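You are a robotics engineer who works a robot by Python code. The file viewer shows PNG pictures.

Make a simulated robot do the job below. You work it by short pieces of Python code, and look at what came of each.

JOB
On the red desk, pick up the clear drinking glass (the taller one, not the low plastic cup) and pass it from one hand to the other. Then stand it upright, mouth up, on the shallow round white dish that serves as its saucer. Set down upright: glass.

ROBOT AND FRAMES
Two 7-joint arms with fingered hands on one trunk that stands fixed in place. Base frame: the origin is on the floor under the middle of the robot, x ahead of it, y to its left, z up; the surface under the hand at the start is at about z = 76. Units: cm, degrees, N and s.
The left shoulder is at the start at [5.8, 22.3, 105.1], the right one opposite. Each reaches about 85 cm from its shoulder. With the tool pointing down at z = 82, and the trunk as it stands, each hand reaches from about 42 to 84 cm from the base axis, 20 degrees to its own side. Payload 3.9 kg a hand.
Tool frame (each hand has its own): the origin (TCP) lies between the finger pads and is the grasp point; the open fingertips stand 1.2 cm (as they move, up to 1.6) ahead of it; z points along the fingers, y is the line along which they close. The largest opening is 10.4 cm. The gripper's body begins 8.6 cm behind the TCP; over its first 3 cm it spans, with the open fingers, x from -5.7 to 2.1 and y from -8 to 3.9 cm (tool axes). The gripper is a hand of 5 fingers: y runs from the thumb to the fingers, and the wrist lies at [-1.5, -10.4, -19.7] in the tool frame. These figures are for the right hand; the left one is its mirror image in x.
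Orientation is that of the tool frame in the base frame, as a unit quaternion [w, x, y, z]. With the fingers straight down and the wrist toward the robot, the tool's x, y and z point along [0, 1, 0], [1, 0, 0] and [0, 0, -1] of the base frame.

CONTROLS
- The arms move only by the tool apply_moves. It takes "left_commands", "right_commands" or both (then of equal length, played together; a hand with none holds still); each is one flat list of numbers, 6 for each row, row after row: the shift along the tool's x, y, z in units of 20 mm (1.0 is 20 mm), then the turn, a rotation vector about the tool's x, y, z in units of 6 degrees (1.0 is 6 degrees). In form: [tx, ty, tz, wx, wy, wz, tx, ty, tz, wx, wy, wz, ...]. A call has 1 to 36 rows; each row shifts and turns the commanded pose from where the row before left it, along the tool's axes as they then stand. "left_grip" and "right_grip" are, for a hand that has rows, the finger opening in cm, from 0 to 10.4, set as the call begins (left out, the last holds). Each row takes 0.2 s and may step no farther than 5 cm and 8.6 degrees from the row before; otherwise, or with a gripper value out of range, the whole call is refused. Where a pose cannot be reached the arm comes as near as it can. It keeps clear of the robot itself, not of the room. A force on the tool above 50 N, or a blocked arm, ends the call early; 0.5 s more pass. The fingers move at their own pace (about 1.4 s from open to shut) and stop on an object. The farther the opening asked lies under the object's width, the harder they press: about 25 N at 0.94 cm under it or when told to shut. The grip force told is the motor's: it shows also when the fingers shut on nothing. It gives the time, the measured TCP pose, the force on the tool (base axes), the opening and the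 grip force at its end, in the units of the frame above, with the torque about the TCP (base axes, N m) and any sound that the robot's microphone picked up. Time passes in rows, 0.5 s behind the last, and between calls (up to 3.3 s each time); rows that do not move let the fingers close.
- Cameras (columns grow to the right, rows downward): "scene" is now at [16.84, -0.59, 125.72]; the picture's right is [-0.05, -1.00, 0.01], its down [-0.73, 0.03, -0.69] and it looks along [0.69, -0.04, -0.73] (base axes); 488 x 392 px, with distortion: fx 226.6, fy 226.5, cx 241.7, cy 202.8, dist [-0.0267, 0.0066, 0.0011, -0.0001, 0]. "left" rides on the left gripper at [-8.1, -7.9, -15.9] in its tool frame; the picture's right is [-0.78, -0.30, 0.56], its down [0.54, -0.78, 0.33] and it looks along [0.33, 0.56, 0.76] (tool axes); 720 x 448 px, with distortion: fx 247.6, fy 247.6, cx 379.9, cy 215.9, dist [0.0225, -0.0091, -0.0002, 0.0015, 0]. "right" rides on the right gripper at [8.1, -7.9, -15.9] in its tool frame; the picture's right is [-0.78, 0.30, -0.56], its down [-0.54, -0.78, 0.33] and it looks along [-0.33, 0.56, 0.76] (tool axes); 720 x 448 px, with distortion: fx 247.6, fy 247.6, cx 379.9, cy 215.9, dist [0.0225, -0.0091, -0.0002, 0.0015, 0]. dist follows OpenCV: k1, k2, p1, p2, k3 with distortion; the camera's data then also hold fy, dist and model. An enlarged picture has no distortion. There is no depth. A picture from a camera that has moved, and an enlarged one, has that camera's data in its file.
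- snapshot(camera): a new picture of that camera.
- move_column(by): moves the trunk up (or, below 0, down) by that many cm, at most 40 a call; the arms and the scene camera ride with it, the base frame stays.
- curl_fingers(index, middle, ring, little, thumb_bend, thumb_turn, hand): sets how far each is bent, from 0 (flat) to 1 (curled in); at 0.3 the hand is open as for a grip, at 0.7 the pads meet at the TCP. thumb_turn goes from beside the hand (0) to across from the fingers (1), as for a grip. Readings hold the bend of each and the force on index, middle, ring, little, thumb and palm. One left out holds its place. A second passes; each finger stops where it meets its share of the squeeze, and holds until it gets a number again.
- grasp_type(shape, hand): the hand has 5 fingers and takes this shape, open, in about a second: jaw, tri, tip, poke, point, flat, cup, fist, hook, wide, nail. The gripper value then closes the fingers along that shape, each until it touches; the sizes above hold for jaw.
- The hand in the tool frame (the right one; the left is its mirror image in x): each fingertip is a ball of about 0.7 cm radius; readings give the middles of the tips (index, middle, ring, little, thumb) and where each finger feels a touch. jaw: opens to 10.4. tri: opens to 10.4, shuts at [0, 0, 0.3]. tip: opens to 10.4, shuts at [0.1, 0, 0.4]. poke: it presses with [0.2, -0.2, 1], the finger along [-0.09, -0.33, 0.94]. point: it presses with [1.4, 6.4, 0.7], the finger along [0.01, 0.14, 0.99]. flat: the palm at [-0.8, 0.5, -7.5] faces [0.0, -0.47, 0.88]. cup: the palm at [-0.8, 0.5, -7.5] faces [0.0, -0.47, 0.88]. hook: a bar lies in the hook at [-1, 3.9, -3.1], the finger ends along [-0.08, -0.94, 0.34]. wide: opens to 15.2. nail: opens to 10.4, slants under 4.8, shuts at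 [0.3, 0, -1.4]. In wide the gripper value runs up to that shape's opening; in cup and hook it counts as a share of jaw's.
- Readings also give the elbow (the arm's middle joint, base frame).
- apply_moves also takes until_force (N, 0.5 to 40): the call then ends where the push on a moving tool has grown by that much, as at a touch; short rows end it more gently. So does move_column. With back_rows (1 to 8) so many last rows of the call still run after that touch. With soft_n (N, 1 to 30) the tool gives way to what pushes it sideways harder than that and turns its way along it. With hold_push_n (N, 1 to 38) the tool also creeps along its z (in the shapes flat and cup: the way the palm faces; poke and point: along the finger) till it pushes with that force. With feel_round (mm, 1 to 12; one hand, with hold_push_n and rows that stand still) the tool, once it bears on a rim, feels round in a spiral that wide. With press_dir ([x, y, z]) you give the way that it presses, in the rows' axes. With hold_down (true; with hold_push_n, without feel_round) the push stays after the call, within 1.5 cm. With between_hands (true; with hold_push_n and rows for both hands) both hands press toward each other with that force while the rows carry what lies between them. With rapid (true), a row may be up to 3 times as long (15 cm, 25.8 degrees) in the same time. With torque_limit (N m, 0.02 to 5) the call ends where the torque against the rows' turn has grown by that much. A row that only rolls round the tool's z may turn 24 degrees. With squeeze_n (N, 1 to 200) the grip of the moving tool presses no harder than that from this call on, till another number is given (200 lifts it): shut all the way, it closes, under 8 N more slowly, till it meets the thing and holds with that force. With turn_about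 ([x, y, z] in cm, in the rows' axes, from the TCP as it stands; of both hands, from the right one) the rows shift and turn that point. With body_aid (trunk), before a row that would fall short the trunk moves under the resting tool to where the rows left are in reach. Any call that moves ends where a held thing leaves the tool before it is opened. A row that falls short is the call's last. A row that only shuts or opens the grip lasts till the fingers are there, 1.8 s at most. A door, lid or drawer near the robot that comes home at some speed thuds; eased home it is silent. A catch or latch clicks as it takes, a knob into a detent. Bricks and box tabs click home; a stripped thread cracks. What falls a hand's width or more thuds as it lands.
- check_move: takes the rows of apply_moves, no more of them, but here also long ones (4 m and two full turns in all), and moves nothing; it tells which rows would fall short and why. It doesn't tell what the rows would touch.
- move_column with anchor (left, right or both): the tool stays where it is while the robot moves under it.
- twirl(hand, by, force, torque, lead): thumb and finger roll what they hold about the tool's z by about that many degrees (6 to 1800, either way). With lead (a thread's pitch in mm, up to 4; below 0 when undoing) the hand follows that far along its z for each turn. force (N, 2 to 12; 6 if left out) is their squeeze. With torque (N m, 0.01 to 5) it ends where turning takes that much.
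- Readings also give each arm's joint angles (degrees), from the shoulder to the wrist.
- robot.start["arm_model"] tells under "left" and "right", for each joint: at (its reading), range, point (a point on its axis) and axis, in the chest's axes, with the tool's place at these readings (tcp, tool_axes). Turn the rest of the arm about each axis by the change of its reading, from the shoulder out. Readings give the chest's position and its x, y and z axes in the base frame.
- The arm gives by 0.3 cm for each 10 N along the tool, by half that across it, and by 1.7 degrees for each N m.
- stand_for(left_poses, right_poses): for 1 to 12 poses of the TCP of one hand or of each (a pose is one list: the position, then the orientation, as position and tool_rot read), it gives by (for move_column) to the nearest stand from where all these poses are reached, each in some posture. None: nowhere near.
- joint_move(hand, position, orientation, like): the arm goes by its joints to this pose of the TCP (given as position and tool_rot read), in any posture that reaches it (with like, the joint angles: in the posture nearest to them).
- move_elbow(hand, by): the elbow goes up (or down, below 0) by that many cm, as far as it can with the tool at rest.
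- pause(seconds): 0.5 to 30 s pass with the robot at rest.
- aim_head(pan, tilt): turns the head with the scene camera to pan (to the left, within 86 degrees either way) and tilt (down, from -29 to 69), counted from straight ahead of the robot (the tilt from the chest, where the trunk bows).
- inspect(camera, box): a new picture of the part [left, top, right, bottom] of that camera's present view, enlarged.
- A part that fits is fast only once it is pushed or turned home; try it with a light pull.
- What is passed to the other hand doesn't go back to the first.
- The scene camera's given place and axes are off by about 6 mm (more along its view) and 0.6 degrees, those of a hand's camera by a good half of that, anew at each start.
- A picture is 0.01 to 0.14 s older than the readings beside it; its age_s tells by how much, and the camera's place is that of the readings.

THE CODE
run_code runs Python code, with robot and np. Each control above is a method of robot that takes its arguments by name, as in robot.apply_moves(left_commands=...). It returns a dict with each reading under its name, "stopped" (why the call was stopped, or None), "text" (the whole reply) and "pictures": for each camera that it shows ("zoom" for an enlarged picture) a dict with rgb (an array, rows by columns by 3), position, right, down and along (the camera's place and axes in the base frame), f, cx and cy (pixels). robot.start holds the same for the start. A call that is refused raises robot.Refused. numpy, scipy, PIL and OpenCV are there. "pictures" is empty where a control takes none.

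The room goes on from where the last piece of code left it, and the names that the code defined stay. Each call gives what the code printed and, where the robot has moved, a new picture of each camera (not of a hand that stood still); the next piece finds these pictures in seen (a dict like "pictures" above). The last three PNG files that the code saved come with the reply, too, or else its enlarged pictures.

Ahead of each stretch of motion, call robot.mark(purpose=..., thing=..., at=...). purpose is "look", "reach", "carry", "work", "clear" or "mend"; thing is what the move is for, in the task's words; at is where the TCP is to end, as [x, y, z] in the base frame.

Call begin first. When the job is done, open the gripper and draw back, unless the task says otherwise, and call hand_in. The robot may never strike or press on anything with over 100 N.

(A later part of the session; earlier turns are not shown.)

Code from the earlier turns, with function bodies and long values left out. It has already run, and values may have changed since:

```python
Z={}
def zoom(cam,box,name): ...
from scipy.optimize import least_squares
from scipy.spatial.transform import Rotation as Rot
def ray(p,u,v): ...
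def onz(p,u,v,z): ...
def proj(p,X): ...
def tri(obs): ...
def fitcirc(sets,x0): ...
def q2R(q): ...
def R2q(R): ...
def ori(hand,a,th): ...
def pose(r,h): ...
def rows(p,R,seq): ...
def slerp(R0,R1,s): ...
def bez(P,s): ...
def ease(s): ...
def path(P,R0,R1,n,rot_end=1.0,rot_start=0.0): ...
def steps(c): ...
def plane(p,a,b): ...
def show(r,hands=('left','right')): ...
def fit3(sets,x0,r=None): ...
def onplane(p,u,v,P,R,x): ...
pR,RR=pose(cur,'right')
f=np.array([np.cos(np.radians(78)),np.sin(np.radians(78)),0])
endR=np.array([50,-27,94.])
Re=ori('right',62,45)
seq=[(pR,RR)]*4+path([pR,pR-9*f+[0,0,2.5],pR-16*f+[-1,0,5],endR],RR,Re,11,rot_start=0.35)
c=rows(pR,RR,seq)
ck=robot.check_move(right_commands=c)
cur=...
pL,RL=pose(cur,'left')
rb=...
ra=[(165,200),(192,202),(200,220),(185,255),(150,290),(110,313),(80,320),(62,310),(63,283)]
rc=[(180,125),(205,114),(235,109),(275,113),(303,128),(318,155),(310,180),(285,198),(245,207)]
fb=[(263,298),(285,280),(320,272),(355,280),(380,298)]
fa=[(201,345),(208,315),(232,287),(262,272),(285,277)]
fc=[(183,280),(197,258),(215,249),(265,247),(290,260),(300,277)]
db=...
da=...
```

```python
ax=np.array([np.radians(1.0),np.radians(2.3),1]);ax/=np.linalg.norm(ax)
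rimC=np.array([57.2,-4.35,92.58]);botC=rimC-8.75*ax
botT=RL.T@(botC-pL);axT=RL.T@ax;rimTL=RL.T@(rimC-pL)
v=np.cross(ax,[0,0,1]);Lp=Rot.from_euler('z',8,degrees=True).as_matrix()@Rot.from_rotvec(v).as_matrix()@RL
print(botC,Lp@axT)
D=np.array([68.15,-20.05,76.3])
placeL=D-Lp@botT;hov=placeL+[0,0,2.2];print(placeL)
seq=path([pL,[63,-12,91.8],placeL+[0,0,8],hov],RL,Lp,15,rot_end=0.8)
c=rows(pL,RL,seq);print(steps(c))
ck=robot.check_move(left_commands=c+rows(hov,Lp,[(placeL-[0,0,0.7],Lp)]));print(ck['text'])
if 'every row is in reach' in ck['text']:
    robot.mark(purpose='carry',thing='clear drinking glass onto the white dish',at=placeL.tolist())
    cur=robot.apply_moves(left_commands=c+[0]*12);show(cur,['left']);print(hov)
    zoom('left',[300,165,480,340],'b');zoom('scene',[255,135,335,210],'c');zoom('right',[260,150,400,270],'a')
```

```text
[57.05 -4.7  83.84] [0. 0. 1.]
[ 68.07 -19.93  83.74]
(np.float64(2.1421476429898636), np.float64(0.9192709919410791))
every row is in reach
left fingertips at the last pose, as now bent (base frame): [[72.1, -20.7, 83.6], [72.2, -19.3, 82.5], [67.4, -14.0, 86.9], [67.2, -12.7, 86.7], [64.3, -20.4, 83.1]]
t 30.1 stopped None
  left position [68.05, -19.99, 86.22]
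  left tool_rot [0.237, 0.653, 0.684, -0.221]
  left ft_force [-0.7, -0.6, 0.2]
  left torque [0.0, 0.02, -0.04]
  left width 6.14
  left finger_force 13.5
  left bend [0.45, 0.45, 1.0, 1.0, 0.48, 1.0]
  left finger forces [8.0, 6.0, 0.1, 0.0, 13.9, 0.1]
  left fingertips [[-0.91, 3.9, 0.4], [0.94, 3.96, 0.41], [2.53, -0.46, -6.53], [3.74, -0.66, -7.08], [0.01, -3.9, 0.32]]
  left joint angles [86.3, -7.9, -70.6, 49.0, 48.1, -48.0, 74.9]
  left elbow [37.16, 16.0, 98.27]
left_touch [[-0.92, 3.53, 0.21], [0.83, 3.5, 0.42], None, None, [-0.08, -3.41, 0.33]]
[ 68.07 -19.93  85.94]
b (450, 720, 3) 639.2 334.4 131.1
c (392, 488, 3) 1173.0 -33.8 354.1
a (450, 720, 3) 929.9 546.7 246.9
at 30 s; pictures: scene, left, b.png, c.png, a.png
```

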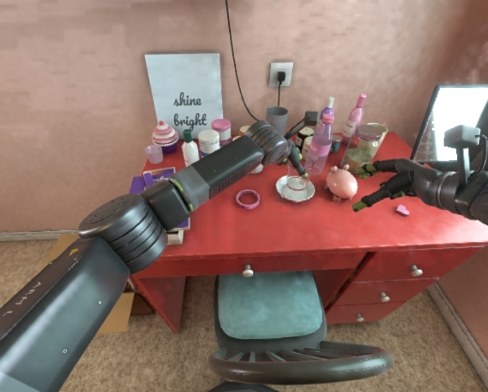

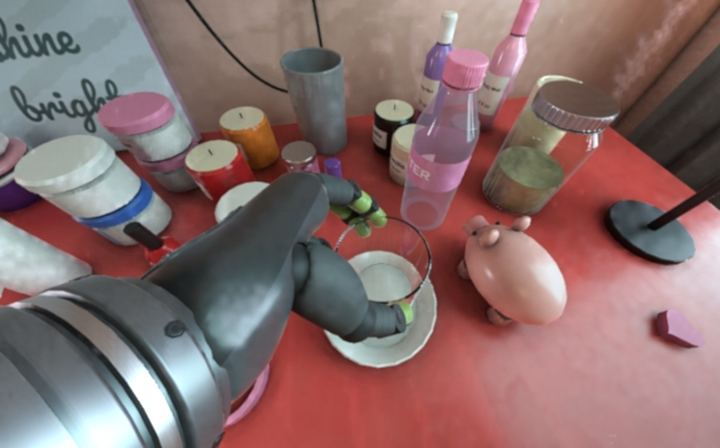

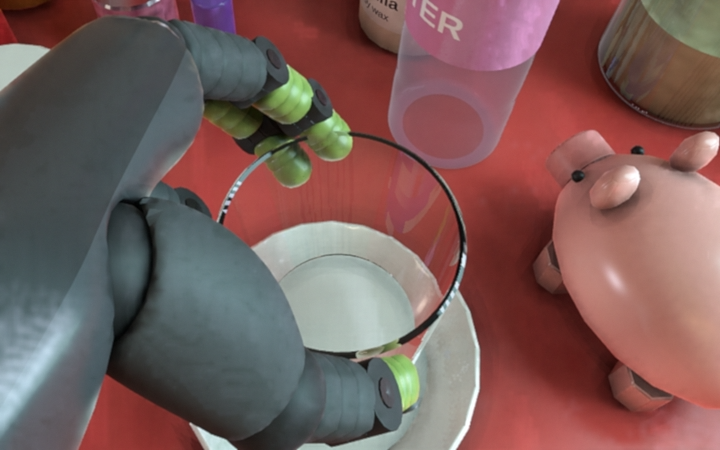

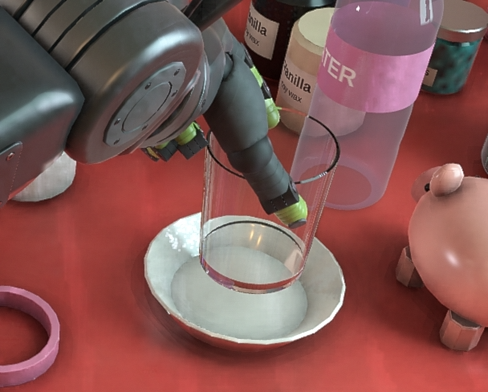

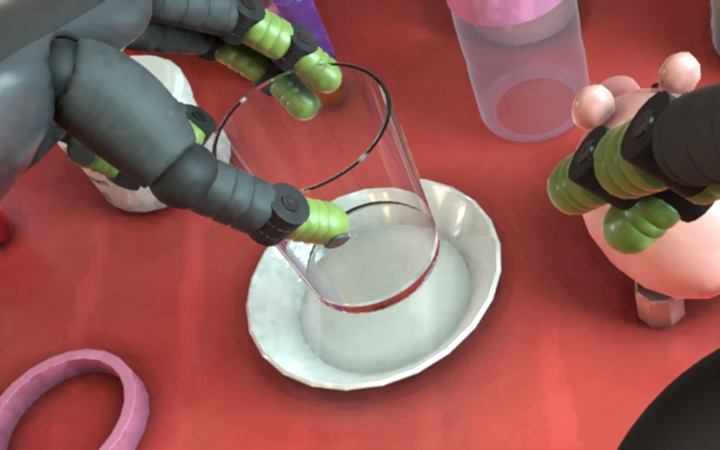

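```python
pL,RL=pose(cur,'left')
print('pred bottom',pL+RL@botT,RL@axT)
rb=[(220,220),(232,192),(260,162),(300,140),(355,134),(400,147),(440,180),(463,230),(460,278),(435,318),(400,342),(345,354)]
ra=[(216,150),(222,125),(243,99),(280,75),(340,64),(370,73),(388,100),(382,135),(360,160),(330,180),(303,190)]
rc=[(310,116),(330,130),(339,152),(330,171),(297,183),(240,176),(215,157),(208,140)]
for s_ in [(Z['b'],rb),(Z['a'],ra),(Z['c'],rc)]: print(fit3([s_],[68,-20,87.5],r=3.47))
db=[(252,247),(275,233),(300,224),(332,221),(364,226),(392,238),(470,312),(479,345),(479,385),(470,425),(205,448),(191,425)]
da=[(247,307),(252,275),(266,249),(425,180),(455,188),(480,207),(496,235),(501,268),(490,305),(463,342),(425,371),(383,387),(342,390),(305,384),(275,366),(255,340)]
dc=[(144,265),(150,243),(168,225),(195,214),(318,240),(336,260),(345,285),(340,307),(326,327),(300,341),(268,347),(235,344),(200,333),(170,315),(150,290)]
def fz(p,pts,z): return least_squares(lambda q:[np.hypot(*(onz(p,u,v,z)[:2]-q[:2]))-q[2] for u,v in pts],[68,-20,4]).x
for s_ in [(Z['b'],db),(Z['a'],da),(Z['c'],dc)]: print('dish',fz(*s_,78.08))
fb=[(280,280),(300,263),(335,254),(370,262),(400,285),(414,318)]
fa=[(307,270),(313,248),(350,210),(380,202),(410,206),(425,214)]
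fc=[(201,250),(212,232),(245,221),(280,228),(303,252)]
S=[(Z['b'],fb),(Z['a'],fa),(Z['c'],fc)]
print('gfloor',fitcirc(S[:2],[68,-20,79.6,2.85]))
for s_ in S: print('gfloor',fz(*s_,79.65))
```

```text
pred bottom [ 68.11 -20.13  78.78] [0. 0. 1.]
(array([ 68.21, -20.02,  87.53]), array([1.23, 1.6 ]), np.float64(3.5), np.float64(0.02045506819411836))
(array([ 68.69, -20.18,  87.47]), array([-0.47,  1.07]), np.float64(3.5), np.float64(0.015240839923577438))
(array([ 67.64, -20.15,  87.76]), array([-0.26,  1.78]), np.float64(3.5), np.float64(0.024617871837752645))
dish [ 67.79 -20.01   5.85]
dish [ 68.38 -20.1    6.03]
dish [ 67.79 -20.3    5.99]
gfloor (array([ 68.43, -20.43,  79.71,   2.86]), np.float64(0.09055147366678701))
gfloor [ 68.3  -20.3    2.95]
gfloor [ 68.39 -20.53   2.99]
gfloor [ 67.82 -20.62   3.02]
at 30 s; pictures: none, as the robot has not moved
```

```python
Lq=Rot.from_euler('x',1.3,degrees=True).as_matrix()@RL
dz=np.cumsum([0.4,0.5,0.5,0.35,0.25,0.2,0.15,0.15,0.15,0.15,0.15,0.15])
seq=[(pL+np.array([-0.05,0.17,0])*min(1,(i+1)/3)-[0,0,d],slerp(RL,Lq,min(1,(i+1)/3))) for i,d in enumerate(dz)]
robot.mark(purpose='carry',thing='clear drinking glass onto the white dish',at=[68.0,-19.82,83.75])
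cur=robot.apply_moves(left_commands=rows(pL,RL,seq),until_force=3);show(cur,['left'])
zoom('left',[300,165,480,360],'b');zoom('scene',[255,135,335,210],'c');zoom('right',[260,150,400,270],'a')
```

```text
t 33.1 stopped stopped in row 12 (left hand): the force on the tool changed by as much as was asked; the commanded pose now lies on the row's line, as far along as the tool got
  left position [68.19, -19.84, 83.72]
  left tool_rot [0.231, 0.656, 0.687, -0.214]
  left ft_force [-1.4, 0.0, 2.3]
  left torque [0.01, -0.02, 0.0]
  left width 6.12
  left finger_force 14.1
  left bend [0.45, 0.45, 1.0, 1.0, 0.48, 0.99]
  left finger forces [7.8, 5.9, 0.0, 0.1, 14.0, 0.1]
  left fingertips [[-0.91, 3.9, 0.4], [0.94, 3.96, 0.41], [2.53, -0.46, -6.53], [3.74, -0.66, -7.08], [-0.1, -3.9, 0.25]]
  left joint angles [89.9, -6.8, -84.6, 48.1, 56.0, -41.5, 80.5]
  left elbow [37.75, 16.55, 99.72]
left_touch [[-0.86, 3.46, 0.33], [0.78, 3.46, 0.4], None, None, [-0.07, -3.45, 0.34]]
b (450, 720, 3) 574.2 337.2 117.8
c (392, 488, 3) 1173.0 -33.8 354.1
a (450, 720, 3) 929.9 546.7 246.9
at 33 s; pictures: scene, left, b.png, c.png, a.png
```

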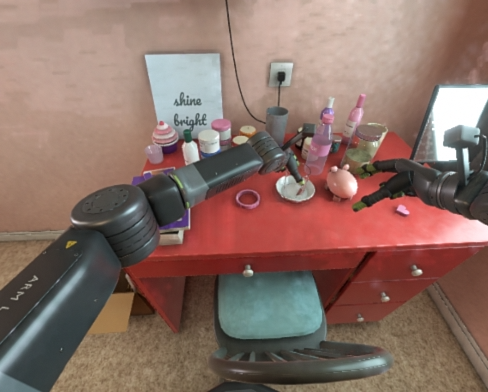

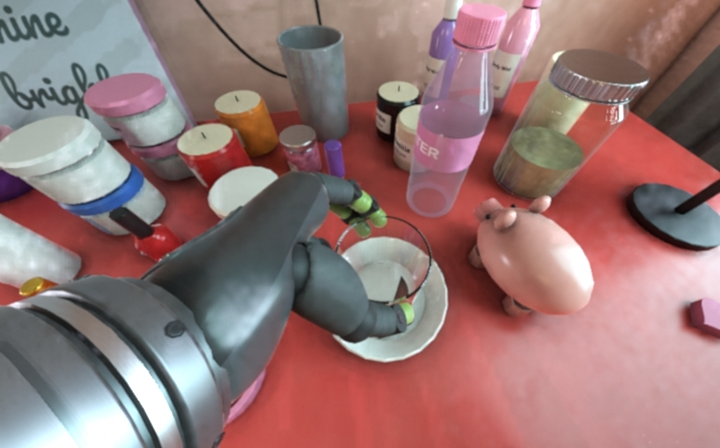

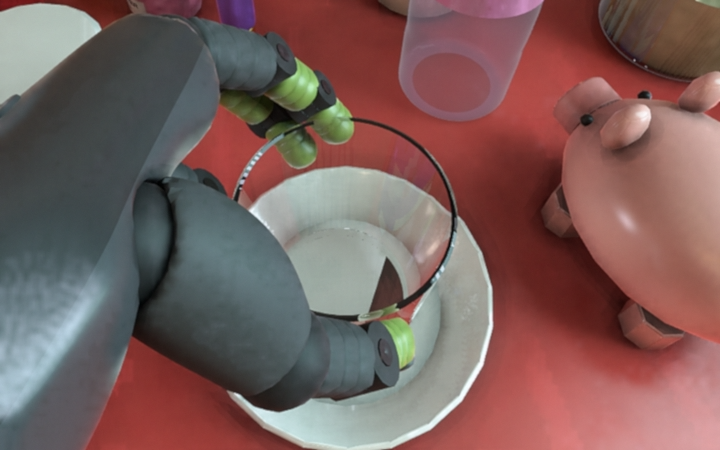

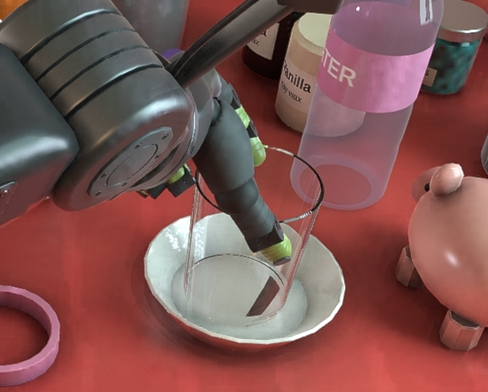

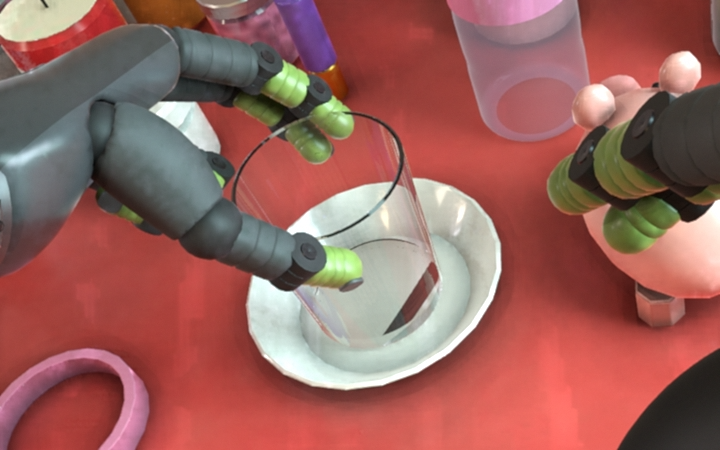

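```python
pL,RL=pose(cur,'left')
endL=np.array([58,2,98.])
seq=[(pL,RL)]*4+path([pL,pL-9*RL[:,2],pL-14*RL[:,2]+[-2,3,1],endL],RL,ori('left',-88,52),12,rot_start=0.4)
c=rows(pL,RL,seq);print(steps(c))
ck=robot.check_move(left_commands=c);print(ck['text'])
if 'every row is in reach' in ck['text']:
    robot.mark(purpose='clear',thing='clear drinking glass',at=endL.tolist())
    cur=robot.apply_moves(left_commands=c,left_grip=10.2);show(cur)
    zoom('scene',[255,135,335,210],'c');zoom('right',[260,150,400,270],'a');zoom('scene',[100,90,440,270],'d')
```

```text
(np.float64(3.11069527880021), np.float64(0.30029728558176194))
every row is in reach
left fingertips at the last pose, as now bent (base frame): [[61.8, 1.2, 98.1], [61.8, 2.6, 97.0], [57.2, 7.9, 101.5], [57.0, 9.3, 101.2], [54.0, 1.6, 97.7]]
t 38.7 stopped None
  left position [57.9, 1.88, 97.82]
  left tool_rot [0.235, 0.657, 0.681, -0.224]
  left ft_force [0.1, 0.6, -0.1]
  left torque [-0.01, 0.01, 0.0]
  left width 10.24
  left finger_force 0.0
  left bend [0.32, 0.31, 0.95, 0.96, 0.3, 0.97]
  left finger forces [0.0, 0.1, 0.0, 0.0, 0.0, 0.0]
  left fingertips [[-0.89, 5.65, 0.42], [0.95, 5.81, 0.39], [2.51, -0.75, -5.57], [3.56, -0.82, -6.17], [-0.03, -5.86, 0.17]]
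  left joint angles [99.5, 37.8, -76.1, 103.4, 66.9, -58.8, 85.5]
  left elbow [33.04, 40.84, 105.34]
  right position [50.0, -27.26, 94.02]
  right tool_rot [-0.196, 0.791, 0.478, 0.328]
  right ft_force [0.3, -0.5, -0.3]
  right torque [0.01, -0.02, -0.02]
  right width 9.99
  right finger_force 0.0
  right bend [0.32, 0.31, 0.95, 0.96, 0.31, 0.97]
  right finger forces [0.0, 0.0, 0.0, 0.0, 0.1, 0.1]
  right fingertips [[0.91, 5.79, 0.3], [-0.87, 5.89, 0.39], [-2.46, -0.69, -5.47], [-3.59, -0.8, -6.18], [-0.06, -5.84, 0.17]]
  right joint angles [99.3, 85.5, -85.5, 128.9, 59.5, -46.0, 99.9]
  right elbow [10.49, -55.11, 105.04]
c (392, 488, 3) 1173.0 -33.8 354.1
a (450, 720, 3) 929.9 546.7 246.9
d (392, 488, 3) 319.0 202.5 229.1
at 39 s; pictures: scene, left, c.png, a.png, d.png
```

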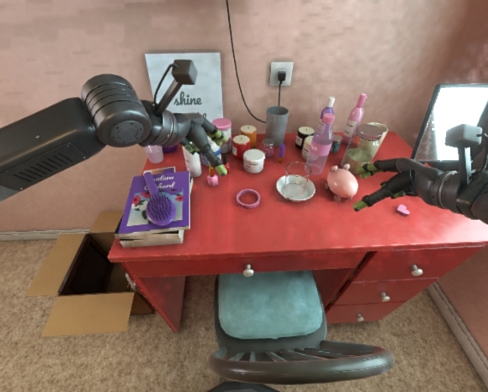

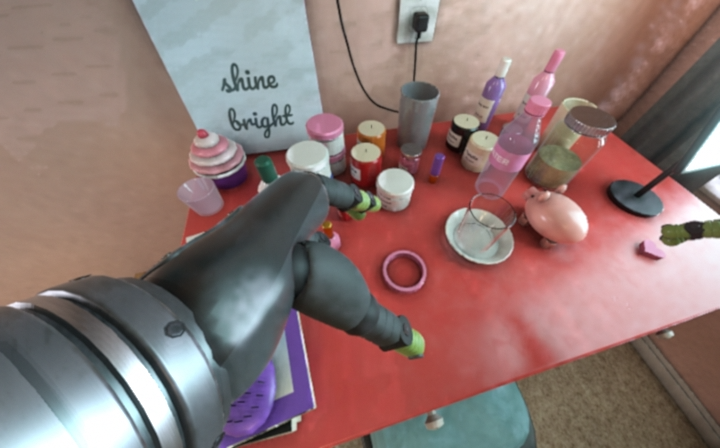

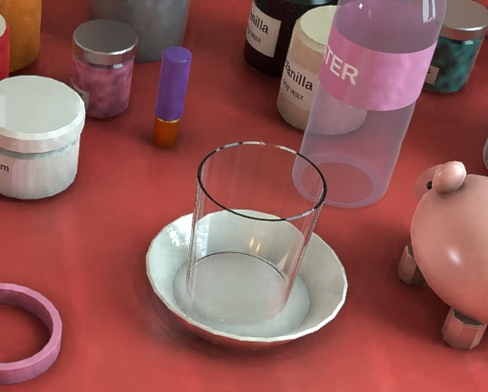

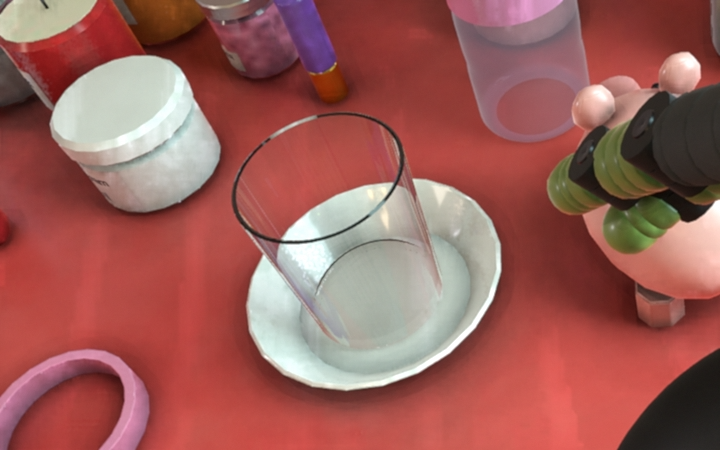

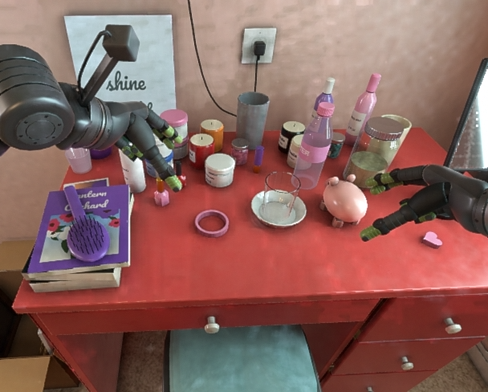

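```python
ra=[(234,195),(243,167),(270,138),(305,119),(345,113),(380,123),(400,148),(398,180),(375,211),(340,232),(290,242),(250,230)]
rc=[(198,175),(207,155),(240,143),(280,146),(312,163),(326,190),(315,210),(280,219),(240,214),(210,197)]
for s_ in [(Z['a'],ra),(Z['c'],rc)]: print(fit3([s_],[68,-20,85],r=3.47))
print('dish',fz(Z['a'],da,78.08))
```

```text
(array([ 68.28, -19.96,  85.15]), array([-0.5, -0.2]), np.float64(3.5), np.float64(0.020749167607499546))
(array([ 66.93, -19.61,  85.75]), array([ 1.03, -0.5 ]), np.float64(3.5), np.float64(0.030475774396501124))
dish [ 68.37 -20.1    6.03]
at 39 s; pictures: none, as the robot has not moved
```

Request:
hand_in()

```text
Handed in.
```

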